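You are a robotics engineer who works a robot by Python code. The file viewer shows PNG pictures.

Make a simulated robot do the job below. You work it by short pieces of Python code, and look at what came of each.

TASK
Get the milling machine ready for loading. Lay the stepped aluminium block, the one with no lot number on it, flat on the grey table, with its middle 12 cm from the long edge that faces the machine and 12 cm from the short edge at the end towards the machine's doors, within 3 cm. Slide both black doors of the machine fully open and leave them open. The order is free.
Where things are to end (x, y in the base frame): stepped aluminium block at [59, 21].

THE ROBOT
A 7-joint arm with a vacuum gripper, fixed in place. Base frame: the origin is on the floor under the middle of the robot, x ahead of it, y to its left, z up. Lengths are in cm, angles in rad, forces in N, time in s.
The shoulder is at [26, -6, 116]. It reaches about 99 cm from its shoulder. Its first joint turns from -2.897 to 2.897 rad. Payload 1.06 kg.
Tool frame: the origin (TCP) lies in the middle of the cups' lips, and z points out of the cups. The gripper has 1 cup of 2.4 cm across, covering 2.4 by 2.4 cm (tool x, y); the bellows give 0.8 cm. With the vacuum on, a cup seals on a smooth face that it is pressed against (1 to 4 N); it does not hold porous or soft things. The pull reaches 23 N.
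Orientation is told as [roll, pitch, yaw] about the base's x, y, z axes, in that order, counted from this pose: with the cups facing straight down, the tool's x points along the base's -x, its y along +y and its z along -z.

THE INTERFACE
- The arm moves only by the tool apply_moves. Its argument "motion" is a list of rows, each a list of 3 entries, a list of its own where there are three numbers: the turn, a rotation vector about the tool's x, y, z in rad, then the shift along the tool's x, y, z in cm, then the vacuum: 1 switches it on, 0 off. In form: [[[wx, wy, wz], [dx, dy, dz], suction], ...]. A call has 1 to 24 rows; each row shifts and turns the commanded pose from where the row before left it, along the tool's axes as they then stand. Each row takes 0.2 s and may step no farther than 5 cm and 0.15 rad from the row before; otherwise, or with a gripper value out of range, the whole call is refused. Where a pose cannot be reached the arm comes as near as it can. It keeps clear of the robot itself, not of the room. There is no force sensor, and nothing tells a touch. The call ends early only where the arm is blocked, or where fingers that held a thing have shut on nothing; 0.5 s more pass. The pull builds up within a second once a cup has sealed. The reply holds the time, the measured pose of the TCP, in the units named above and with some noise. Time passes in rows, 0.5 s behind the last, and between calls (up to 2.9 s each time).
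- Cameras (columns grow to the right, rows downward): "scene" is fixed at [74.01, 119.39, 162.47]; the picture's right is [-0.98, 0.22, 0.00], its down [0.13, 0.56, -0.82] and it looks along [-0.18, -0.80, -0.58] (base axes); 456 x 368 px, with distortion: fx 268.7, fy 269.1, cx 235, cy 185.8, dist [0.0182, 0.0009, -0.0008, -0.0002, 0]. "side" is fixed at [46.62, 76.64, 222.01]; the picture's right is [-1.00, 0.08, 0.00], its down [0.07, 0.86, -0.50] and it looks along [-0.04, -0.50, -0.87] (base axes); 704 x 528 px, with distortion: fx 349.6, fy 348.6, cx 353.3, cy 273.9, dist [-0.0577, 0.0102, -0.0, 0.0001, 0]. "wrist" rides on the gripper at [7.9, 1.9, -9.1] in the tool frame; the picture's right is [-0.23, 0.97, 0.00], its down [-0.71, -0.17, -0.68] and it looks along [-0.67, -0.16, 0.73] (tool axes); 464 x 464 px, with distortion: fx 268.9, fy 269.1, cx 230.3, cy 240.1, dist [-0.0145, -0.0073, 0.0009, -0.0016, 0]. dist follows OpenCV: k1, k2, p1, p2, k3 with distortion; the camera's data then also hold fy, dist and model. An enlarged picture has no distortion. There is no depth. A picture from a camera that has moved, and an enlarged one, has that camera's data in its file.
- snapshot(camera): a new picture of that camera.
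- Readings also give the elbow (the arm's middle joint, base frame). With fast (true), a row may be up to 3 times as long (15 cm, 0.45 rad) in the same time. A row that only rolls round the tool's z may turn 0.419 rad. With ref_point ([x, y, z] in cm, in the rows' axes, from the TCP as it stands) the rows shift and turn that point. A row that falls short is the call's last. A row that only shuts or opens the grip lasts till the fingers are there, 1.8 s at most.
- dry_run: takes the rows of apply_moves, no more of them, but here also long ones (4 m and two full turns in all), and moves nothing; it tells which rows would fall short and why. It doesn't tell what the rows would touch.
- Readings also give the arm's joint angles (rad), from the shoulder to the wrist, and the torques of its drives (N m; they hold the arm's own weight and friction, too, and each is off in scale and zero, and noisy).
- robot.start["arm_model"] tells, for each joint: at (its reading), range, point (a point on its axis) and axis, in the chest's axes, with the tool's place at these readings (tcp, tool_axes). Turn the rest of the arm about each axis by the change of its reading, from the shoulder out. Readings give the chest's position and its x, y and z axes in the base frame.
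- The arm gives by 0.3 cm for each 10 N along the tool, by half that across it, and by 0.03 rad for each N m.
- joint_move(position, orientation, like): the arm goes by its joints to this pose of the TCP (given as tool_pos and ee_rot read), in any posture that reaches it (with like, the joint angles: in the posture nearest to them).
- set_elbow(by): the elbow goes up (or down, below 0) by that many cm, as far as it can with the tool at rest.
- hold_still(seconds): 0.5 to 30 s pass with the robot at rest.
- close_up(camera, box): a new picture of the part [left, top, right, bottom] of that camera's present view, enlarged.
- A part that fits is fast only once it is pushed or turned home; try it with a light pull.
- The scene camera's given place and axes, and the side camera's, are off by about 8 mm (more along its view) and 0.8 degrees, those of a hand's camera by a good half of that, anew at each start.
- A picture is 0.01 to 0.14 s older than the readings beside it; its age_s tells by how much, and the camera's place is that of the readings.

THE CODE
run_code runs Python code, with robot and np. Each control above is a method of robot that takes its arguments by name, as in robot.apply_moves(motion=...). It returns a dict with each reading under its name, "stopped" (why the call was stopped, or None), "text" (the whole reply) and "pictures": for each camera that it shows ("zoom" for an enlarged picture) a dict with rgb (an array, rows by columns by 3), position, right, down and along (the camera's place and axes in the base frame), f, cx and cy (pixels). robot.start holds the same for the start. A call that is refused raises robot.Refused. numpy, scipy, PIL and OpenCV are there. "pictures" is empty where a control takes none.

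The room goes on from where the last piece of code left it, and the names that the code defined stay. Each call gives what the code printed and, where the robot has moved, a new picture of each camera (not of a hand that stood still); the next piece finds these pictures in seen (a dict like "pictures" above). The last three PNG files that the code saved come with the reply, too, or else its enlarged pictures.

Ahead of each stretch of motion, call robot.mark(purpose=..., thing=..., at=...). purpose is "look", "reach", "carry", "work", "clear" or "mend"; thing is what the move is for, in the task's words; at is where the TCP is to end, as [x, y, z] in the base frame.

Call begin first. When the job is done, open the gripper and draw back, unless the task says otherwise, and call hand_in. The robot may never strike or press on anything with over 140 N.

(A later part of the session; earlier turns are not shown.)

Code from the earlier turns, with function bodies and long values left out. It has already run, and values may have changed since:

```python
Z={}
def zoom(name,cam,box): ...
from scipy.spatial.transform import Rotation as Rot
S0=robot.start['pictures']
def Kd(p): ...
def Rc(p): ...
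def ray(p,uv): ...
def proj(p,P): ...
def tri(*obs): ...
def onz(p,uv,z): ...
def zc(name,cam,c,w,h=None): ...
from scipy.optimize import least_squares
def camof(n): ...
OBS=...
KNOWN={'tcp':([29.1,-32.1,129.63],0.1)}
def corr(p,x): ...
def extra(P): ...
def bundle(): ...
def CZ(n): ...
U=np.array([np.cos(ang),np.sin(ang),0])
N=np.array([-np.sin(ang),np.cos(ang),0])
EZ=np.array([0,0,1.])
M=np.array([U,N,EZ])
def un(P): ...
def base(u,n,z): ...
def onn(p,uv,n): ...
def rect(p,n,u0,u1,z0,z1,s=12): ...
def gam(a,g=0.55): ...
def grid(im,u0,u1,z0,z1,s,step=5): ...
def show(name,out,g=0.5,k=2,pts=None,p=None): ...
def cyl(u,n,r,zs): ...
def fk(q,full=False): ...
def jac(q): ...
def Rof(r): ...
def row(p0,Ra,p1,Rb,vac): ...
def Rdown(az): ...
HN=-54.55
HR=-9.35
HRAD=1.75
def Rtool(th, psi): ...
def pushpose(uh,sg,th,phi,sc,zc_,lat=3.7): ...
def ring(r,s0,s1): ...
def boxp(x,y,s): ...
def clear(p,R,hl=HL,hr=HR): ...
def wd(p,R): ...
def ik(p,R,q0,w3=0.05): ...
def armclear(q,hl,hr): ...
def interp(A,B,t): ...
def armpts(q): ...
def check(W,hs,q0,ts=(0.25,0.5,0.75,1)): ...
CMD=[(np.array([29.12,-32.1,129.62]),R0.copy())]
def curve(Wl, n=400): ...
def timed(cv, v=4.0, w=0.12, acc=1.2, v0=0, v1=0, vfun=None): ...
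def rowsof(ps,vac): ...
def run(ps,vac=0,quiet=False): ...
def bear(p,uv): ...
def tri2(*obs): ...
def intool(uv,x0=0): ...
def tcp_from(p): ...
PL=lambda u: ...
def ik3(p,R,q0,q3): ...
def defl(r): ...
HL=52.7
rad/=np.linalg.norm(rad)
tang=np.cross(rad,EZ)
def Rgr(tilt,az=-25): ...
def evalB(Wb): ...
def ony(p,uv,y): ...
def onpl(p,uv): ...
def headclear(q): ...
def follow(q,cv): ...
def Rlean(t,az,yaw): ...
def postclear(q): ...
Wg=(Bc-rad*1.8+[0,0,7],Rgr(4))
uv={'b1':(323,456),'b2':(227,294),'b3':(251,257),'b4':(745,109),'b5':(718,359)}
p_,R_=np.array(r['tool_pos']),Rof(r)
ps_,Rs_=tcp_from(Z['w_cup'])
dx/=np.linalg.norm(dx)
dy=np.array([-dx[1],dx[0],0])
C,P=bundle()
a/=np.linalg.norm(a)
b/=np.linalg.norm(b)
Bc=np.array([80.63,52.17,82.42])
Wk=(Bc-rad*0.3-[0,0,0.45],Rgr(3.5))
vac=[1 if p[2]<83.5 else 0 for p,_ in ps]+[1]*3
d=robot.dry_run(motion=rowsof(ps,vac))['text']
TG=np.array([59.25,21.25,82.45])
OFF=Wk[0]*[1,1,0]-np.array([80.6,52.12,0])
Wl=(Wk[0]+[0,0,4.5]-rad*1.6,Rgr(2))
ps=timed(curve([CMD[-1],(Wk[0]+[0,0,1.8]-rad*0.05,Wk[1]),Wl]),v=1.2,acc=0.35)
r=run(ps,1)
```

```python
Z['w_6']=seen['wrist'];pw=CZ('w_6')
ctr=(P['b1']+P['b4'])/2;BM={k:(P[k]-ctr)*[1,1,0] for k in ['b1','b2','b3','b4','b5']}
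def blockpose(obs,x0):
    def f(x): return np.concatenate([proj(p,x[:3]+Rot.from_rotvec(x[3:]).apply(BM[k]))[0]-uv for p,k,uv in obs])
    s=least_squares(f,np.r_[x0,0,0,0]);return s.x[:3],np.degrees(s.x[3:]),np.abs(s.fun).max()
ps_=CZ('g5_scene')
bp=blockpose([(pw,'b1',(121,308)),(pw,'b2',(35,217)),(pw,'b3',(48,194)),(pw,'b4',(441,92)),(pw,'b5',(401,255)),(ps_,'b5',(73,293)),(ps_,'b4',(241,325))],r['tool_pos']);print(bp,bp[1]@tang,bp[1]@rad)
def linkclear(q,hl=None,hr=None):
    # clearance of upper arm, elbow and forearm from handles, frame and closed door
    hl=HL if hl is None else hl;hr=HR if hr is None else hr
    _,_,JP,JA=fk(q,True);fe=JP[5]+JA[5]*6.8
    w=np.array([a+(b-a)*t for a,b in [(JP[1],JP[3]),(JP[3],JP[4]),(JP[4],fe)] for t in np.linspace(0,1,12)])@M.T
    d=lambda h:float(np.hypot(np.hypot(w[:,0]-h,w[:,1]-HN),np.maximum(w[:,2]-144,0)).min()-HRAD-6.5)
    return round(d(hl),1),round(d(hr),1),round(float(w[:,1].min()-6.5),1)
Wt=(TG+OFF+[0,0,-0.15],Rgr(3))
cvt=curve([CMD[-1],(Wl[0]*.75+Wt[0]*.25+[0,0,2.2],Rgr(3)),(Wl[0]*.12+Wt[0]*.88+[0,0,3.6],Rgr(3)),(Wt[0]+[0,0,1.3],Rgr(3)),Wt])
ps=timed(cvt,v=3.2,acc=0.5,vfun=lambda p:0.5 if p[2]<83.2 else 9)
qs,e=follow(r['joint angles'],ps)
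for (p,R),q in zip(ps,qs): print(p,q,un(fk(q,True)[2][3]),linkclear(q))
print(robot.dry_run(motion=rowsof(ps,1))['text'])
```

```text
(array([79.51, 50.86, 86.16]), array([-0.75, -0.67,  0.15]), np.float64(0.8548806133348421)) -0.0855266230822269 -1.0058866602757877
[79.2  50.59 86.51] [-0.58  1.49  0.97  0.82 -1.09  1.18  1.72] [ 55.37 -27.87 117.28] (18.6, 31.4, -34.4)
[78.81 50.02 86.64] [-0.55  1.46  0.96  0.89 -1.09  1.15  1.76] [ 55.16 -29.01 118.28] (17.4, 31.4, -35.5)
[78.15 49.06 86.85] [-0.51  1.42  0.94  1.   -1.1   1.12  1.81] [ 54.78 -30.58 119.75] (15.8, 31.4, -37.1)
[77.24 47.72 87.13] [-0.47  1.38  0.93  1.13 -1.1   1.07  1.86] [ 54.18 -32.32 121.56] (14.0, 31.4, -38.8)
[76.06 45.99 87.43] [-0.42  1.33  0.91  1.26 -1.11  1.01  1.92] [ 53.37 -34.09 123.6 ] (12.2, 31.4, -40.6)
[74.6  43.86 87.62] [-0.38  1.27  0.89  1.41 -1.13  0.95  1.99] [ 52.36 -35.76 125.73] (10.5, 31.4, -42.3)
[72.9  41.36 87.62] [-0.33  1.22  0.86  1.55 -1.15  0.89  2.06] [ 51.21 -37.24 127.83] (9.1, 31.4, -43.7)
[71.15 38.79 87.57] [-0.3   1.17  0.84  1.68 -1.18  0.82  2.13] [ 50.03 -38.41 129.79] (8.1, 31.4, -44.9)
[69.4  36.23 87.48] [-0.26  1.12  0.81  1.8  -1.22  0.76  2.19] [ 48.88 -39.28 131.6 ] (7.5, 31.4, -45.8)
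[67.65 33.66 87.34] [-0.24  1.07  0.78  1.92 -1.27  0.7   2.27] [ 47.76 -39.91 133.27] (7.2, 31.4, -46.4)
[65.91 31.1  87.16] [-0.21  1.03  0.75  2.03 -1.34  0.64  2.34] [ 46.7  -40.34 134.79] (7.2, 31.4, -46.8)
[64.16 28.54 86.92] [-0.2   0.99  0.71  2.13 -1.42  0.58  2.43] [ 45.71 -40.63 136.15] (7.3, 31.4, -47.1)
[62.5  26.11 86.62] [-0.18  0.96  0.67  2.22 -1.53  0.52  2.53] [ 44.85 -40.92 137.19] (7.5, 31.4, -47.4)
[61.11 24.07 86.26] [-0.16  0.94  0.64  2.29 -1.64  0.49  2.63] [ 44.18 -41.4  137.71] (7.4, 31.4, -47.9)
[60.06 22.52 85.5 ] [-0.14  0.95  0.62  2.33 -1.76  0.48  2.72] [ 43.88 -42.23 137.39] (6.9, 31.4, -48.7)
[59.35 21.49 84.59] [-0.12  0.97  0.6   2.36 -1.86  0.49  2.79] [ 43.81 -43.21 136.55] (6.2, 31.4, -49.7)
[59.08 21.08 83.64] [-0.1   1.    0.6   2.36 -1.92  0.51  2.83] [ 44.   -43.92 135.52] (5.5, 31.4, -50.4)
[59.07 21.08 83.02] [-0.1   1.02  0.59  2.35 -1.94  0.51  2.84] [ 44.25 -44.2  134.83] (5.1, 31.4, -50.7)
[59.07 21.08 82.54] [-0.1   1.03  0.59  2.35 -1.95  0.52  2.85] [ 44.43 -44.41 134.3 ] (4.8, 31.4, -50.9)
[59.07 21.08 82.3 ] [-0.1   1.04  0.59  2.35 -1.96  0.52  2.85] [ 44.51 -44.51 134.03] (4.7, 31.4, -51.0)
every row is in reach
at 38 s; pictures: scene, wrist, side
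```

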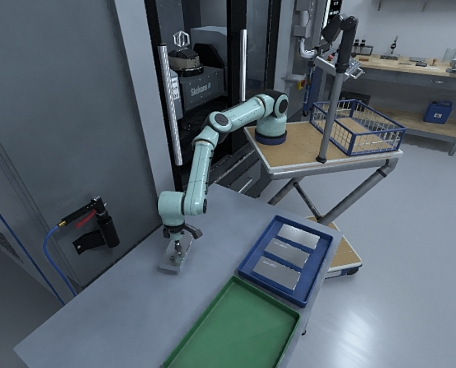

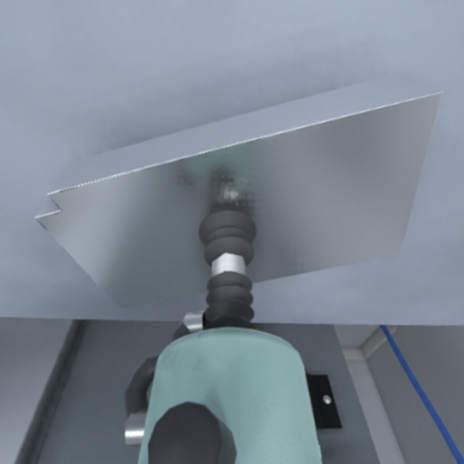

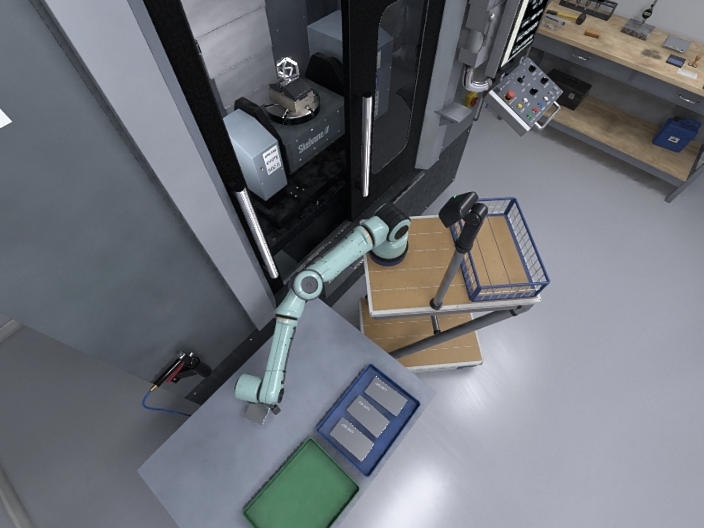

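```python
Rp=Rot.from_rotvec(rad*np.radians(0.5)).as_matrix()@Rgr(2.4)
Wt=(TG+OFF+[0,0,-0.1],Rp)
cvt=curve([CMD[-1],(Wl[0]*.75+Wt[0]*.25+[0,0,2.0],Rp),(Wl[0]*.12+Wt[0]*.88+[0,0,3.4],Rp),(Wt[0]+[0,0,1.3],Rp),Wt])
ps=timed(cvt,v=3.2,acc=0.5,vfun=lambda p:0.4 if p[2]<83.2 else 9)
d=robot.dry_run(motion=rowsof(ps,1))['text'];assert d.startswith('every'),d
r=run(ps,1);print(un(r['elbow']),linkclear(np.array(r['joint angles'])))
c=proj(S0['scene'],TG)[0];zc('g6_scene','scene',c,56,46)
```

```text
rows 20 t 42.0 stopped None tcp [58.98, 20.97, 82.58] un [ 56.53 -26.88  82.58] err [-0.15 -0.01  0.23] mrad [4.73 1.2  0.62] 
 q [-0.082, 1.04, 0.616, 2.349, -1.915, 0.529, 2.806] tau [0.99, -11.68, -0.64, -0.04, 0.29, 0.12, -0.05]
[ 44.12 -44.72 134.34] (4.6, 31.4, -51.5)
g6_scene 2179.2 (373, 456, 3)
at 42 s; pictures: scene, wrist, side, g6_scene.png
```

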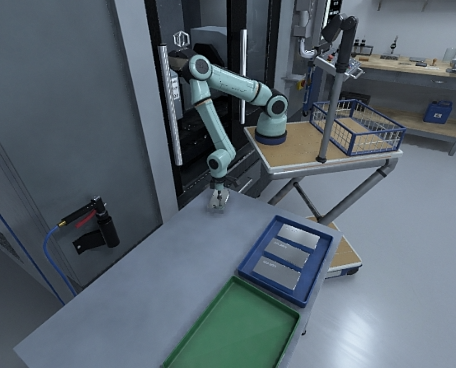

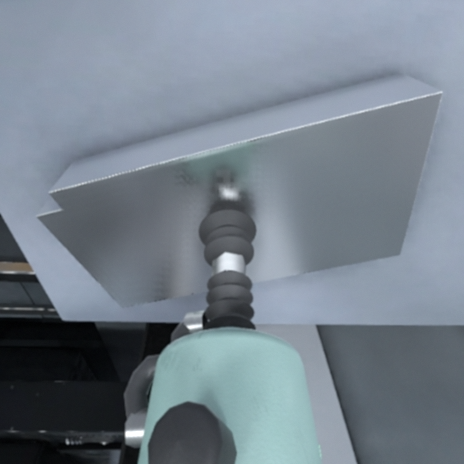

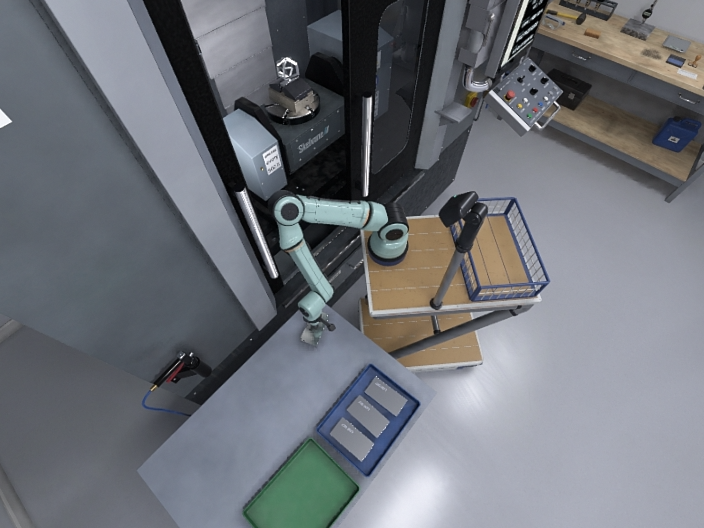

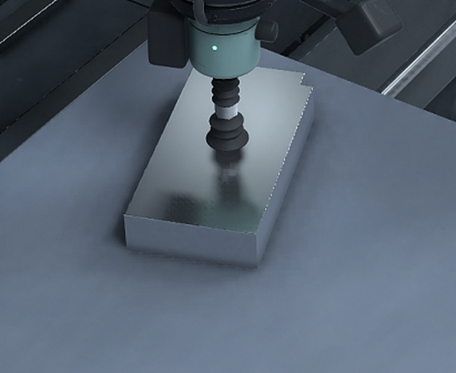

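```python
Z['w_7']=seen['wrist'];pw=CZ('w_7');ps_=CZ('g6_scene')
bp=blockpose([(pw,'b1',(123,307)),(pw,'b2',(36,215)),(pw,'b3',(50,192)),(pw,'b4',(441,92)),(pw,'b5',(401,254)),(ps_,'b5',(124,215)),(ps_,'b4',(257,234))],r['tool_pos']);print(bp)
tc=onz(pw,(63,320),79.9);print('corner',tc,'block from corner (along, across)',un(bp[0]-tc))
def Rface(a,th=0):
    a,th=np.radians(a),np.radians(th)
    h=-U*np.cos(a)-N*np.sin(a);z=h*np.cos(th)-EZ*np.sin(th);x=np.cross(h,EZ)
    return np.array([x,np.cross(z,x),z]).T
def PR(uh,a,z): 
    R=Rface(a);return base(uh,HN+0.1,z)-HRAD*R[:,2],R
print(M@Rface(0))
qn=np.array(r['joint angles'])
for a,z in [(0,130),(0,137),(8,137),(-5,130),(20,137)]:
    for q3 in (-1,-.5,0,.5,1):
        for seed in ([.8,.1,q3,2.3,1.3,1.4,0],[.8,.1,q3,2.3,-1.8,-1.4,2.5]):
            q,e=ik3(*PR(HR+2,a,z),np.array(seed),q3);print(a,z,q,round(e,2),un(fk(q,True)[2][3]))
```

```text
(array([59.21, 21.1 , 82.3 ]), array([ 0.67, -0.83,  0.36]), np.float64(1.6339808012502317))
corner [59.45  4.81 79.9 ] block from corner (along, across) [11.34 11.68  2.4 ]
[[-0.  0. -1.]
 [ 1.  0.  0.]
 [ 0. -1.  0.]]
0 130 [ 2.74 -1.24  1.05  2.4   2.86 -0.26  2.81] 0.02 [ 48.64 -40.17 131.11]
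0 130 [-0.36  1.43 -2.13  2.57 -2.45 -0.18  1.89] 0.01 [ 49.73 -42.61 123.89]
0 130 [ 0.27  0.06 -0.51  2.57 -1.5   1.55  1.04] 1.45 [ 15.3  -28.57 157.05]
0 130 [ 2.77 -1.37  1.    2.51 -2.79 -0.19  2.2 ] 0.01 [ 49.55 -41.74 126.38]
0 130 [ 0.78  0.05  0.01  2.57 -1.51  1.58  1.04] 1.45 [ 14.24 -28.56 157.07]
0 130 [ 2.77 -1.37  1.    2.51 -2.79 -0.19  2.2 ] 0.01 [ 49.55 -41.74 126.38]
0 130 [ 1.28  0.05  0.52  2.57 -1.51  1.61  1.04] 1.45 [ 13.21 -28.56 157.06]
0 130 [ 2.77 -1.37  1.    2.51 -2.79 -0.19  2.2 ] 0.0 [ 49.55 -41.74 126.38]
0 130 [ 1.75  0.09  1.    2.57 -1.52  1.66  1.05] 1.45 [ 11.45 -28.6  156.97]
0 130 [ 2.77 -1.36  1.    2.5  -2.86 -0.19  2.26] 0.0 [ 49.49 -41.59 126.85]
0 137 [ 2.71 -1.16  0.91  2.3   2.86 -0.32  2.65] 0.02 [ 47.73 -38.24 134.83]
0 137 [-0.37  1.29 -2.29  2.4  -2.86 -0.26  2.11] 0.01 [ 48.7  -41.   129.98]
0 137 [ 0.25 -0.12 -0.5   2.53 -1.58  1.64  0.85] 0.0 [ 11.76 -22.26 157.42]
0 137 [ 2.8  -1.35  0.85  2.45 -2.57 -0.26  1.85] 0.01 [ 48.83 -42.43 127.45]
0 137 [ 0.79 -0.11  0.    2.53 -1.57  1.57  0.85] 0.0 [ 14.18 -22.21 157.49]
0 137 [ 2.8  -1.35  0.85  2.45 -2.57 -0.26  1.85] 0.01 [ 48.83 -42.42 127.46]
0 137 [ 1.32 -0.12  0.5   2.53 -1.56  1.5   0.85] 0.0 [ 16.6  -22.25 157.42]
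0 137 [ 2.8  -1.35  0.85  2.45 -2.57 -0.26  1.85] 0.0 [ 48.83 -42.41 127.48]
0 137 [ 1.89 -0.21  1.    2.53 -1.54  1.37  0.85] 0.0 [ 21.48 -22.63 156.85]
0 137 [ 2.77 -1.29  0.86  2.4  -2.86 -0.26  2.11] 0.0 [ 48.7  -40.98 129.98]
8 137 [ 2.64 -1.1   0.86  2.37  2.86 -0.16  2.59] 0.02 [ 47.69 -35.45 136.89]
8 137 [-0.48  1.19 -2.23  2.57 -2.22  0.    1.46] 0.02 [ 48.95 -36.81 133.72]
8 137 [ 0.19 -0.2  -0.56  2.57 -1.68  1.59  0.82] 0.8 [  9.73 -19.79 157.16]
8 137 [ 2.66 -1.16  0.84  2.48 -2.86 -0.08  2.04] 0.01 [ 48.51 -36.47 134.79]
8 137 [ 0.79 -0.17 -0.02  2.57 -1.67  1.47  0.83] 0.8 [ 14.1  -19.65 157.39]
8 137 [ 2.66 -1.16  0.84  2.48 -2.86 -0.08  2.04] 0.01 [ 48.51 -36.48 134.79]
8 137 [ 1.35 -0.19  0.48  2.57 -1.65  1.35  0.84] 0.81 [ 18.12 -19.8  157.21]
8 137 [ 2.66 -1.16  0.84  2.48 -2.86 -0.08  2.04] 0.0 [ 48.51 -36.48 134.78]
8 137 [ 1.92 -0.33  0.95  2.57 -1.63  1.14  0.85] 0.81 [ 25.67 -20.84 155.84]
8 137 [ 2.66 -1.19  0.91  2.57 -2.22  0.    1.47] 0.0 [ 48.95 -36.77 133.73]
-5 130 [-0.2   0.13 -1.02  2.57 -1.46  1.51  1.06] 0.21 [ 18.51 -29.52 156.69]
-5 130 [-0.33  1.43 -2.14  2.45 -2.86 -0.31  2.29] 0.01 [ 49.1  -43.62 124.06]
-5 130 [ 0.28  0.08 -0.5   2.57 -1.47  1.58  1.06] 0.21 [ 15.76 -29.43 156.91]
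-5 130 [ 2.83 -1.47  0.99  2.48 -2.72 -0.31  2.16] 0.01 [ 49.09 -44.16 122.46]
-5 130 [ 0.77  0.07 -0.    2.57 -1.47  1.62  1.07] 0.22 [ 14.3  -29.41 156.94]
-5 130 [ 2.83 -1.47  0.99  2.48 -2.72 -0.31  2.16] 0.01 [ 49.09 -44.16 122.46]
-5 130 [ 1.25  0.08  0.5   2.57 -1.48  1.66  1.07] 0.22 [ 12.88 -29.41 156.92]
-5 130 [ 2.83 -1.47  0.99  2.48 -2.72 -0.31  2.16] 0.0 [ 49.09 -44.16 122.46]
-5 130 [ 1.72  0.12  1.    2.57 -1.49  1.73  1.07] 0.22 [ 10.46 -29.47 156.76]
-5 130 [ 2.82 -1.43  1.    2.45 -2.86 -0.31  2.29] 0.0 [ 49.1  -43.6  124.06]
20 137 [ 2.52 -0.99  0.76  2.47  2.86  0.09  2.46] 0.02 [ 46.17 -30.72 141.19]
20 137 [-0.67  0.94 -2.38  2.57 -2.86  0.19  1.89] 0.23 [ 45.29 -28.83 142.78]
20 137 [ 2.47 -0.94  0.76  2.57 -2.86  0.19  1.89] 0.22 [ 45.27 -28.76 142.81]
20 137 [ 2.47 -0.94  0.76  2.57 -2.86  0.19  1.89] 0.22 [ 45.27 -28.76 142.81]
20 137 [-0.61 -0.68 -1.06  2.57 -1.9   2.01  0.6 ] 3.08 [-10.61 -21.83 149.26]
20 137 [ 2.47 -0.94  0.76  2.57 -2.86  0.19  1.89] 0.22 [ 45.28 -28.77 142.8 ]
20 137 [ 1.28 -0.27  0.35  2.57 -1.75  1.15  0.78] 3.22 [ 18.94 -16.6  156.78]
20 137 [ 2.47 -0.94  0.77  2.57 -2.86  0.19  1.89] 0.22 [ 45.28 -28.78 142.79]
20 137 [ 2.47 -0.94  0.77  2.57 -2.86  0.19  1.89] 0.22 [ 45.28 -28.8  142.79]
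20 137 [ 2.47 -0.94  0.77  2.57 -2.86  0.19  1.89] 0.22 [ 45.28 -28.8  142.79]
at 42 s; pictures: none, as the robot has not moved
```

```python
def follow(q,cv,sub=3):
    qs=[];q=np.array(q,float);prev=fk(q)
    for c in cv:
        for t in np.linspace(0,1,sub+1)[1:]:
            p,R=interp(prev,c,t)
            for it in range(3):
                a,b=fk(q);e=np.r_[(p-a),Rot.from_matrix(R@b.T).as_rotvec()]
                q=q+np.linalg.pinv(jac(q))@e
        qs.append(q.copy());prev=c
    return qs,np.linalg.norm(e)
ZR=139;AR=-2
Wpre=PR(HR+2.5,AR,ZR);W0=CMD[-1]
ori=lambda t:interp(W0,Wpre,t)[1]
W1=(W0[0]+[0,0,4.5],W0[1])
WP=[W0,W1,(base(47,-37,108),ori(.17)),(base(22,-50,129),ori(.6)),(base(2,-53.8,137.8),ori(.94)),Wpre]
ps=timed(curve(WP),v=4.8,w=0.14,acc=1.2)
push=[PR(u,AR,ZR) for u in np.arange(HR,-62.5,-4.4)]
qs,e=follow(qn,ps+push)
for (p,R),q in zip(ps+push,qs):
    hr=min(HR,un(p)[0]-HRAD);print(un(p),q,un(fk(q,True)[2][3]),linkclear(q,HL,hr),np.array(armclear(q,HL,hr)),round(headclear(q),1))
print(len(ps),robot.dry_run(motion=rowsof(ps[1::2]+ps[-1:]+push[2::2],0))['text'])
```

```text
[ 56.68 -26.86  82.95] [-0.09  1.03  0.62  2.35 -1.9   0.53  2.8 ] [ 44.08 -44.79 134.41] (4.8, 31.4, -51.3) [21.6 57.7] 42.9
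[ 56.68 -26.86  84.73] [-0.09  0.98  0.63  2.37 -1.83  0.51  2.76] [ 43.37 -44.02 136.36] (5.8, 31.4, -50.5) [21.5 57.7] 41.4
[ 56.66 -26.89  87.7 ] [-0.09  0.89  0.66  2.39 -1.7   0.48  2.68] [ 41.96 -42.62 139.49] (7.8, 31.4, -49.1) [21.5 58. ] 38.9
[ 56.05 -27.62  91.73] [-0.06  0.78  0.73  2.42 -1.44  0.48  2.48] [ 39.29 -41.21 143.35] (10.5, 31.4, -47.7) [20.5 58.4] 36.2
[ 54.58 -29.35  95.92] [ 0.04  0.69  0.87  2.42 -1.15  0.56  2.24] [ 35.51 -41.39 146.27] (12.1, 31.3, -47.9) [18. 59.] 35.2
[ 52.63 -31.55  99.68] [ 0.18  0.62  1.01  2.41 -0.93  0.68  2.04] [ 31.64 -41.94 148.32] (13.0, 30.6, -48.4) [15.7 59. ] 34.8
[ 50.4  -33.9  103.18] [ 0.31  0.56  1.13  2.39 -0.76  0.8   1.88] [ 27.98 -41.86 150.09] (14.3, 29.5, -48.4) [13.5 58.6] 34.1
[ 47.98 -36.19 106.62] [ 0.44  0.49  1.22  2.37 -0.62  0.92  1.73] [ 24.66 -40.93 151.74] (15.1, 28.0, -47.4) [11.9 57.9] 32.6
[ 45.42 -38.19 110.11] [ 0.57  0.42  1.3   2.34 -0.51  1.05  1.6 ] [ 21.75 -39.07 153.35] (15.1, 26.8, -45.6) [10.9 56.4] 30.5
[ 42.57 -40.18 113.38] [ 0.69  0.33  1.35  2.31 -0.43  1.17  1.47] [ 19.46 -36.55 154.74] (14.0, 26.5, -43.0) [ 9.6 54.6] 28.1
[ 39.47 -42.14 116.44] [ 0.8   0.25  1.38  2.28 -0.37  1.28  1.35] [ 17.91 -33.53 155.87] (12.5, 27.2, -41.2) [ 7.7 52.3] 25.3
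[ 36.16 -44.04 119.31] [ 0.91  0.16  1.38  2.27 -0.34  1.38  1.22] [ 17.18 -30.19 156.69] (10.9, 28.7, -42.8) [ 5.9 49.9] 22.2
[ 32.67 -45.84 122.03] [ 0.99  0.07  1.36  2.26 -0.35  1.46  1.09] [ 17.22 -26.89 157.16] (9.5, 30.4, -44.8) [ 5.4 47.5] 19.1
[ 29.01 -47.5  124.61] [ 1.06 -0.01  1.31  2.26 -0.39  1.52  0.98] [ 17.73 -24.1  157.32] (8.4, 31.4, -46.8) [ 6.4 45.1] 16.2
[ 25.2  -48.98 127.08] [ 1.12 -0.08  1.24  2.27 -0.46  1.57  0.88] [ 18.35 -21.99 157.28] (8.1, 31.4, -48.7) [ 8.3 42.5] 14.1
[ 21.24 -50.21 129.44] [ 1.16 -0.13  1.17  2.3  -0.56  1.59  0.8 ] [ 18.98 -20.42 157.16] (8.7, 31.4, -50.4) [10.1 39.8] 12.5
[ 17.17 -51.23 131.72] [ 1.21 -0.16  1.11  2.33 -0.68  1.61  0.75] [ 19.49 -19.51 157.04] (10.3, 31.4, -51.9) [12.5 37. ] 11.8
[ 12.98 -52.1  133.85] [ 1.27 -0.19  1.04  2.37 -0.83  1.62  0.72] [ 19.86 -19.16 156.96] (12.8, 31.4, -53.3) [15.3 34. ] 11.8
[  8.65 -52.85 135.72] [ 1.33 -0.2   0.97  2.41 -0.99  1.6   0.72] [ 20.06 -19.26 156.94] (16.3, 30.5, -54.6) [18.8 30.6] 12.3
[  4.17 -53.51 137.23] [ 1.4  -0.2   0.9   2.45 -1.17  1.58  0.73] [ 19.97 -19.81 156.99] (20.5, 26.1, -55.6) [22.8 26.8] 13.3
[  0.16 -54.02 138.19] [ 1.47 -0.19  0.82  2.47 -1.32  1.54  0.75] [ 19.58 -20.58 157.09] (24.5, 21.8, -56.3) [26.7 23.1] 14.6
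[ -2.75 -54.31 138.69] [ 1.52 -0.17  0.77  2.48 -1.42  1.51  0.77] [ 19.1  -21.25 157.18] (27.4, 18.8, -56.6) [29.5 20.2] 15.4
[ -4.51 -54.46 138.93] [ 1.54 -0.16  0.74  2.48 -1.48  1.5   0.78] [ 18.71 -21.71 157.24] (29.2, 16.9, -56.8) [31.3 18.5] 15.8
[ -5.1  -54.51 139.  ] [ 1.55 -0.16  0.73  2.48 -1.5   1.49  0.79] [ 18.56 -21.87 157.26] (29.8, 16.3, -56.9) [31.9 17.9] 15.9
[ -7.6  -54.51 139.  ] [ 1.59 -0.15  0.68  2.48 -1.57  1.44  0.79] [ 18.19 -22.21 157.3 ] (32.0, 13.9, -56.9) [34.4 15.4] 16.2
[-12.   -54.51 139.  ] [ 1.65 -0.13  0.6   2.46 -1.69  1.36  0.81] [ 17.12 -23.05 157.39] (35.4, 13.9, -56.8) [38.8 15.4] 16.7
[-16.4  -54.51 139.  ] [ 1.71 -0.09  0.53  2.43 -1.8   1.29  0.83] [ 15.58 -24.07 157.45] (38.4, 13.9, -56.7) [43.2 15.4] 17.5
[-20.8  -54.51 139.  ] [ 1.77 -0.04  0.47  2.39 -1.91  1.23  0.84] [ 13.62 -25.15 157.41] (41.0, 13.9, -56.6) [47.6 15.4] 18.6
[-25.2  -54.51 139.  ] [ 1.82  0.02  0.42  2.33 -2.    1.17  0.86] [ 11.34 -26.2  157.24] (41.8, 13.9, -56.6) [52.  15.4] 19.9
[-29.6  -54.51 139.  ] [ 1.86  0.08  0.38  2.26 -2.08  1.12  0.87] [  8.8  -27.17 156.89] (41.8, 13.9, -56.5) [56.4 15.4] 21.3
[-34.   -54.51 139.  ] [ 1.9   0.14  0.34  2.17 -2.15  1.07  0.87] [  6.11 -28.05 156.34] (41.8, 13.9, -56.5) [60.8 15.4] 23.0
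[-38.4  -54.51 139.  ] [ 1.93  0.21  0.31  2.08 -2.21  1.03  0.87] [  3.29 -28.84 155.56] (41.8, 13.9, -56.5) [65.2 15.4] 24.8
[-42.8  -54.51 139.  ] [ 1.96  0.29  0.29  1.98 -2.25  0.98  0.86] [  0.41 -29.56 154.53] (41.8, 13.9, -56.6) [69.6 15.4] 26.7
[-47.2  -54.51 139.  ] [ 1.99  0.36  0.27  1.86 -2.28  0.93  0.84] [ -2.51 -30.22 153.22] (41.8, 13.9, -56.6) [74.  15.4] 28.8
[-51.6  -54.51 139.  ] [ 2.    0.45  0.25  1.74 -2.3   0.88  0.82] [ -5.45 -30.87 151.62] (41.8, 13.9, -56.7) [78.4 15.4] 31.0
[-56.   -54.51 139.  ] [ 2.02  0.53  0.24  1.6  -2.3   0.82  0.78] [ -8.41 -31.56 149.65] (41.8, 13.8, -56.9) [82.8 15.4] 33.5
[-60.4  -54.51 139.  ] [ 2.02  0.63  0.22  1.44 -2.29  0.76  0.73] [-11.36 -32.34 147.23] (41.8, 13.8, -57.2) [87.2 15.4] 36.3
24 every row is in reach
at 42 s; pictures: scene, wrist, side
```

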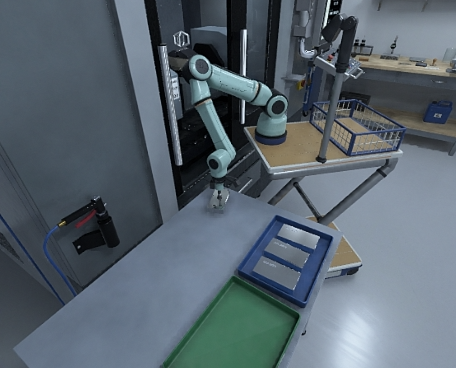

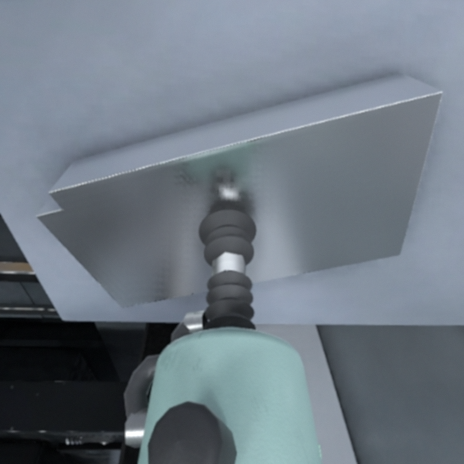

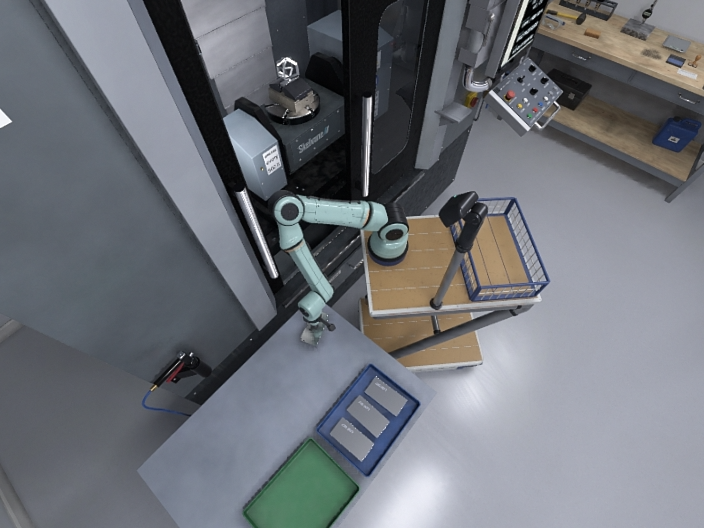

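```python
W1=(W0[0]+[0,0,5],W0[1])
robot.mark(purpose='clear',thing='stepped aluminium block',at=W1[0].tolist())
ps=[W0]*4+timed(curve([W0,W1]),v=2,acc=0.6)
r=run(ps,0)
```

```text
rows 10 t 44.8 stopped None tcp [58.95, 20.93, 87.51] un [ 56.48 -26.88  87.51] err [-0.2  -0.02  0.16] mrad [4.73 1.2  0.62] 
 q [-0.084, 0.901, 0.663, 2.395, -1.719, 0.487, 2.688] tau [0.34, -18.04, 5.36, -0.84, -0.33, -0.07, -0.03]
at 45 s; pictures: scene, wrist, side
```

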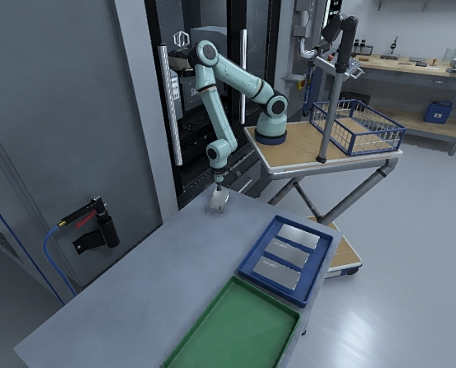

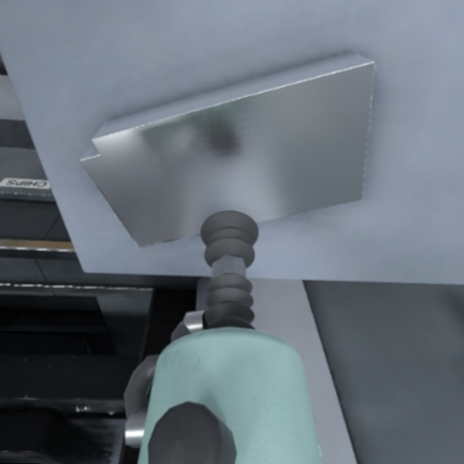

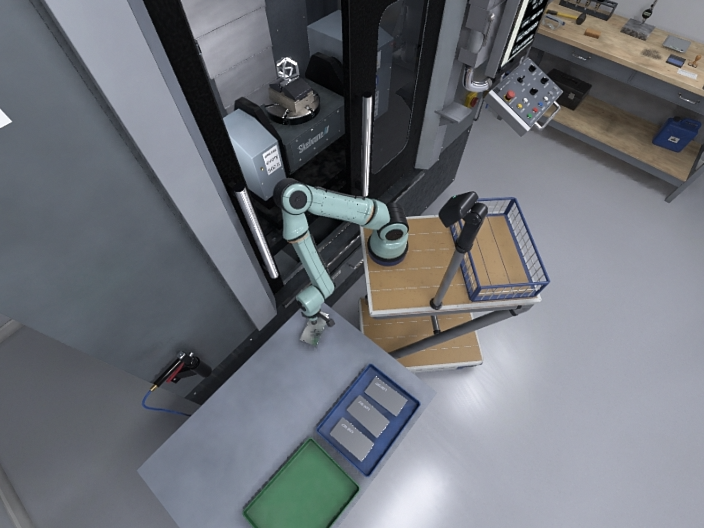

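```python
WP=[W1,(base(54,-28.5,95),ori(.04)),(base(45,-35.5,109),ori(.18)),(base(21,-48.8,129),ori(.6)),(base(2,-53.7,137.8),ori(.94)),Wpre]
ps=timed(curve(WP),v=4.7,w=0.14,acc=1.1)
qs,e=follow(r['joint angles'],ps)
lc=min(min(linkclear(q)[:2]) for q in qs);ac=min(min(armclear(q,HL,HR)) for q in qs);print(len(ps),lc,ac,max(q[3] for q in qs),min(headclear(q) for q in qs))
d=robot.dry_run(motion=rowsof(ps,0))['text'];print(d);assert d.startswith('every') and lc>5 and ac>5
robot.mark(purpose='reach',thing='handle of the right black door',at=PR(HR,AR,ZR)[0].tolist())
r=run(ps,0)
Z['w_8']=seen['wrist'];show('w_8','a.png',pts=proj(CZ('w_8'),cyl(HR,HN,1.75,[131,135,139,144])))
p_,R_=np.array(r['tool_pos']),Rof(r)
zc('g7_side','side',proj(S0['side'],p_)[0],70,52);show('g7_side','b.png',g=.6,k=1,pts=proj(CZ('g7_side'),np.vstack([p_+ring(1.2,0,0.01)@R_.T,cyl(HR,HN,1.75,[139,144])])))
```

```text
24 7.8 7.7 2.4773347819476452 9.724597405403447
every row is in reach
rows 24 t 50.8 stopped None tcp [35.0, -42.15, 138.87] un [ -5.06 -54.55 138.87] err [ 0.05 -0.04 -0.13] mrad [-4.99  0.37  2.3 ] 
 q [1.618, -0.173, 0.785, 2.482, -1.499, 1.47, 0.789] tau [0.19, -2.91, -2.24, -5.55, -0.41, 0.35, -0.02]
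g7_side 3382.1 (525, 704, 3)
at 51 s; pictures: scene, wrist, side, a.png, g7_side.png, b.png
```

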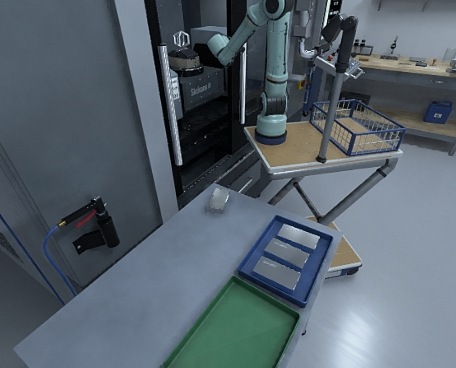

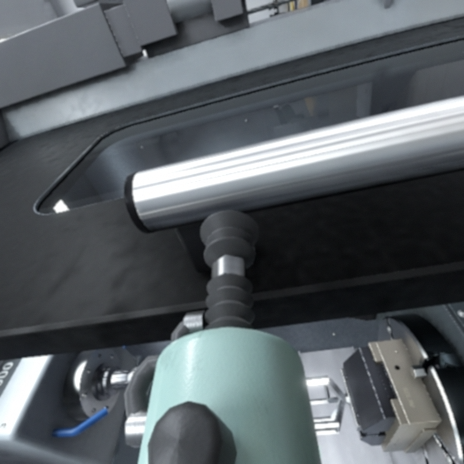

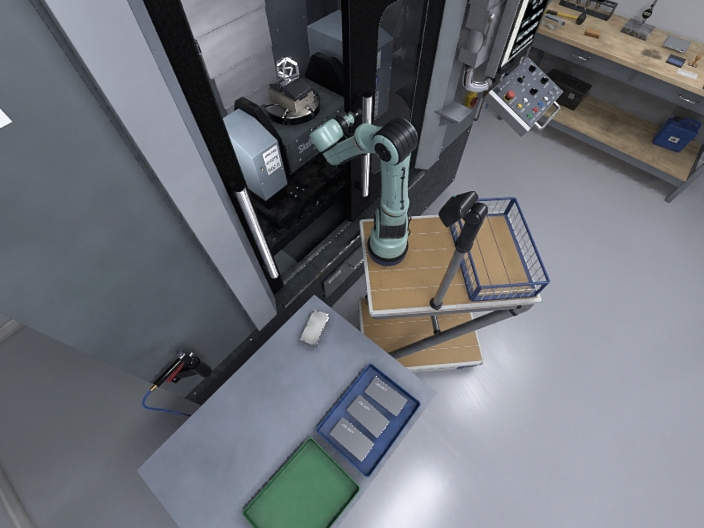

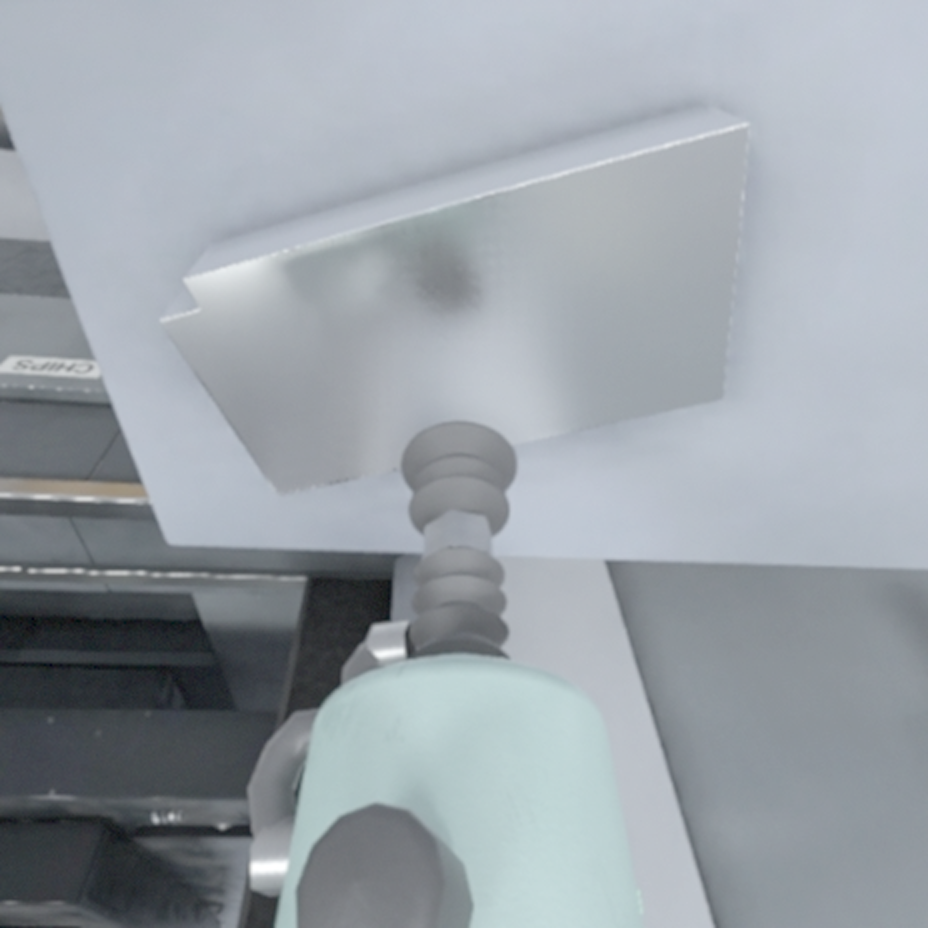

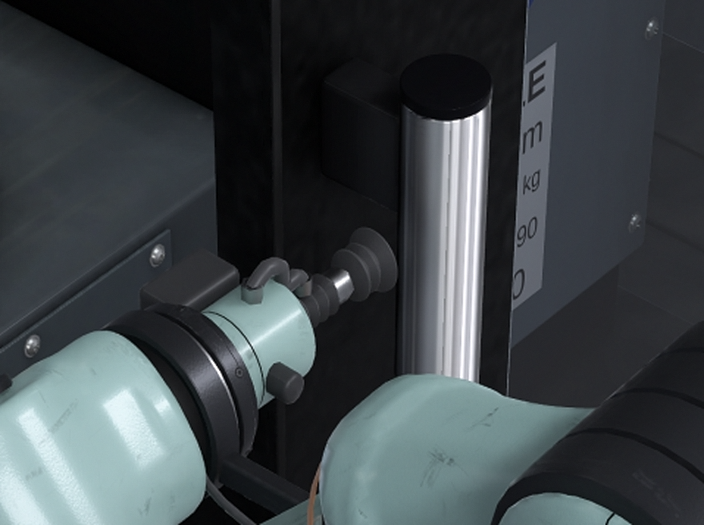

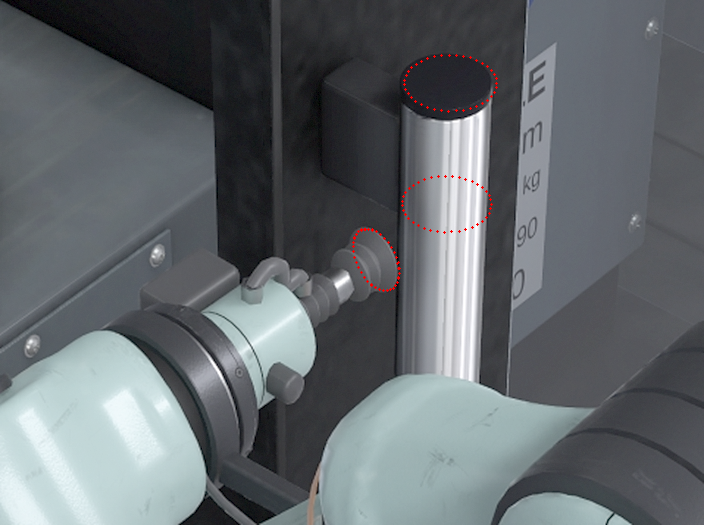

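```python
Z['w_8']=seen['wrist'];show('w_8','a.png',pts=proj(CZ('w_8'),cyl(HR,HN,1.75,[131,135,139,144])))
print('right frame edge',[onn(CZ('r_side'),uv,-59.2) for uv in [(382,0),(320,325)]])
```

```text
right frame edge [array([-65.15, -59.2 , 144.79]), array([-65.41, -59.2 ,  95.83])]
at 51 s; pictures: a.png
```

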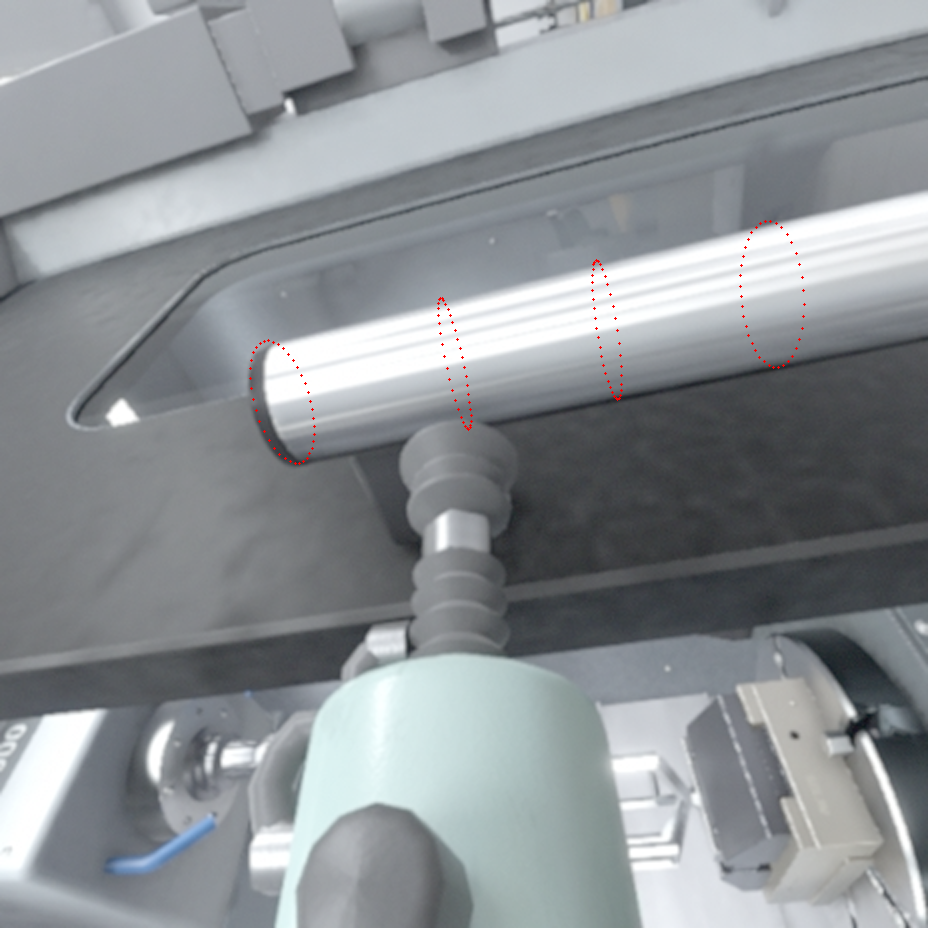

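```python
PRR=lambda u:PR(u,AR,ZR)
robot.mark(purpose='work',thing='right black door',at=PRR(-61.5)[0].tolist())
ps=timed(curve([CMD[-1],PRR(-17)]),v=1.6,acc=0.45,vfun=lambda p:0.45 if -8.4<un(p)[0]<-7.0 else 9)
r=run(ps,0)
```

```text
rows 14 t 54.0 stopped None tcp [28.19, -49.02, 138.79] un [-14.73 -54.6  138.79] err [ 0.52 -0.08 -0.21] mrad [0.04 1.2  4.3 ] 
 q [1.726, -0.11, 0.586, 2.449, -1.766, 1.302, 0.826] tau [3.53, -4.8, -7.18, -5.95, 0.26, 0.49, 0.01]
at 54 s; pictures: scene, wrist, side
```

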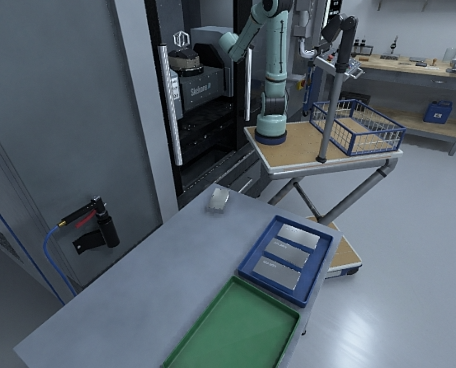

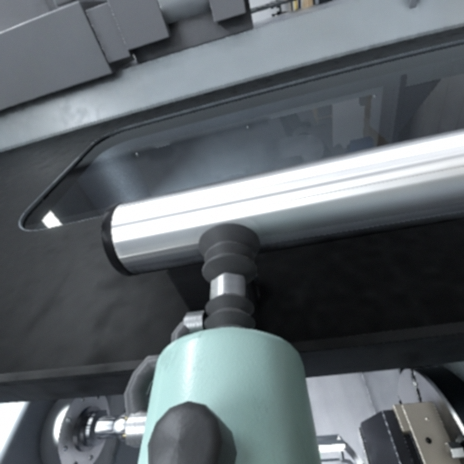

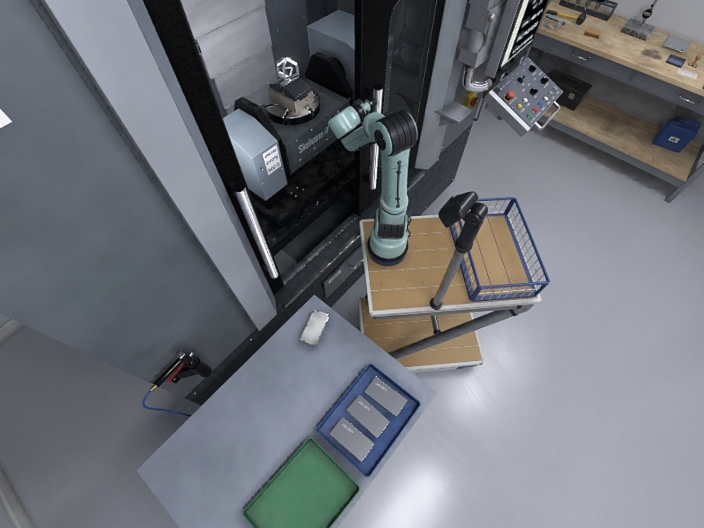

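```python
uc=-60.0
ps=timed(curve([CMD[-1],PRR(uc)]),v=2.8,acc=0.35)
d=robot.dry_run(motion=rowsof(ps,0))['text'];print(d,len(ps));assert d.startswith('every')
r=run(ps,0)
lag=lambda r:un(np.array(r['tool_pos'])-CMD[-1][0])[0]
while uc>-66 and lag(r)<0.95 and not r['stopped']:
    ps=[PRR(uc-d) for d in (0.55,1.2,1.75)];uc-=1.75
    r=run(ps,0);print(uc,lag(r))
```

```text
every row is in reach 24
rows 24 t 59.0 stopped None tcp [-2.04, -79.68, 139.15] un [-57.78 -54.9  139.15] err [ 0.47 -0.39  0.15] mrad [ 0.94 -1.83  4.3 ] 
 q [2.054, 0.576, 0.286, 1.531, -2.306, 0.81, 0.74] tau [3.95, -18.15, -3.9, -6.85, 0.85, 0.21, -0.06]
rows 3 t 60.0 stopped None tcp [-3.32, -80.9, 138.99] un [-59.55 -54.86 138.99] err [ 0.45 -0.35 -0.01] mrad [-0.06 -1.8   4.3 ] 
 q [2.054, 0.613, 0.276, 1.466, -2.302, 0.784, 0.721] tau [3.9, -19.58, -2.38, -6.28, 0.57, 0.2, 0.04]
-61.75 0.44853294118555076
rows 3 t 60.8 stopped None tcp [-3.95, -81.56, 138.99] un [-60.46 -54.88 138.99] err [ 1.29 -0.37 -0.01] mrad [-2.96  1.3   6.3 ] 
 q [2.051, 0.637, 0.269, 1.426, -2.302, 0.768, 0.71] tau [7.77, -18.93, -7.14, -9.14, 1.03, 0.33, -0.03]
-63.5 1.286365193454901
at 61 s; pictures: scene, wrist, side
```

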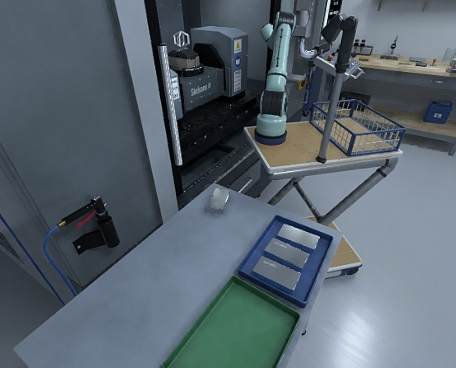

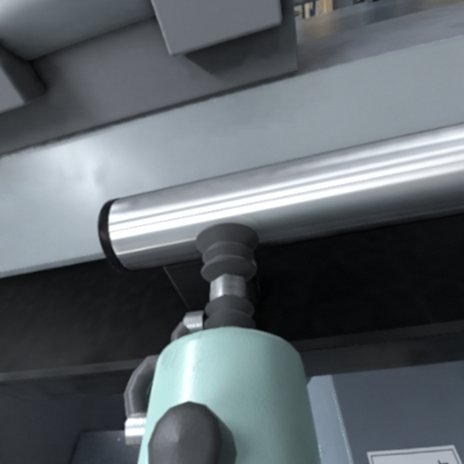

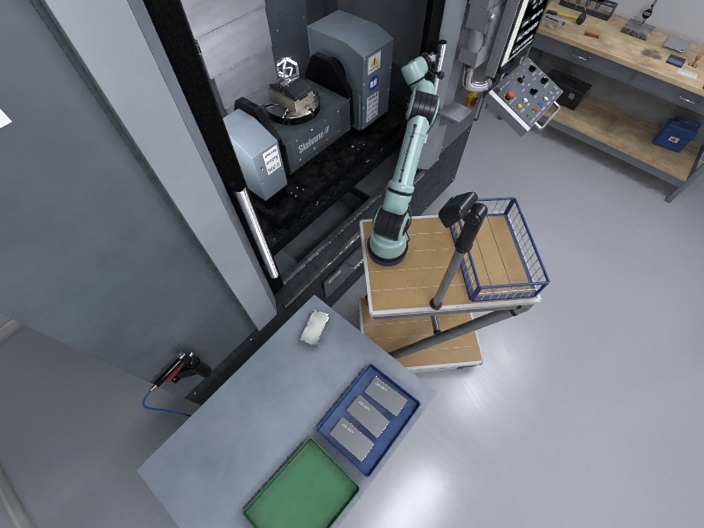

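```python
Rr=CMD[-1][1]
We=(base(-44,-39,139),Rr)
ps=timed(curve([CMD[-1],(base(-57,-54.3,139),Rr),We]),v=3.5,acc=0.8)
qs,e=follow(r['joint angles'],ps);print(qs[-1],min(headclear(q) for q in qs))
d=robot.dry_run(motion=rowsof(ps,0))['text'];print(d);assert d.startswith('every')
robot.mark(purpose='clear',thing='right black door',at=We[0].tolist())
r=run(ps,0)
zc('f1_side','side',(318,322),90,68);zc('f2_side','side',(345,150),330,250);zc('f3_side','side',(435,75),110,82)
bm=np.array([np.array([59.25,21.25,82.4])+v for v in BM.values()])
show('f1_side','a.png',g=.8,k=1,pts=proj(CZ('f1_side'),bm))
H=np.vstack([cyl(52.7,HN,1.75,[90,144]),cyl(-61.35,HN,1.75,[90,120,144])])
show('f2_side','b.png',g=.6,k=2,pts=proj(CZ('f2_side'),H));show('f3_side','c.png',g=.6,k=1,pts=proj(CZ('f3_side'),H))
```

```text
[ 2.31  0.12  0.25  2.14 -2.66  0.76  1.17] 19.00251082063832
every row is in reach
rows 12 t 63.5 stopped None tcp [-3.47, -58.77, 139.0] un [-44.01 -39.1  139.  ] err [-0.01 -0.1   0.  ] mrad [-0.03 -0.8   2.3 ] 
 q [2.281, 0.12, 0.211, 2.138, -2.663, 0.75, 1.183] tau [0.3, -11.95, -0.47, -5.57, 0.42, 0.37, -0.05]
f1_side 2668.9 (525, 704, 3)
f2_side 702.4 (525, 704, 3)
f3_side 2066.1 (525, 704, 3)
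at 64 s; pictures: scene, wrist, side, a.png, b.png, c.png
```

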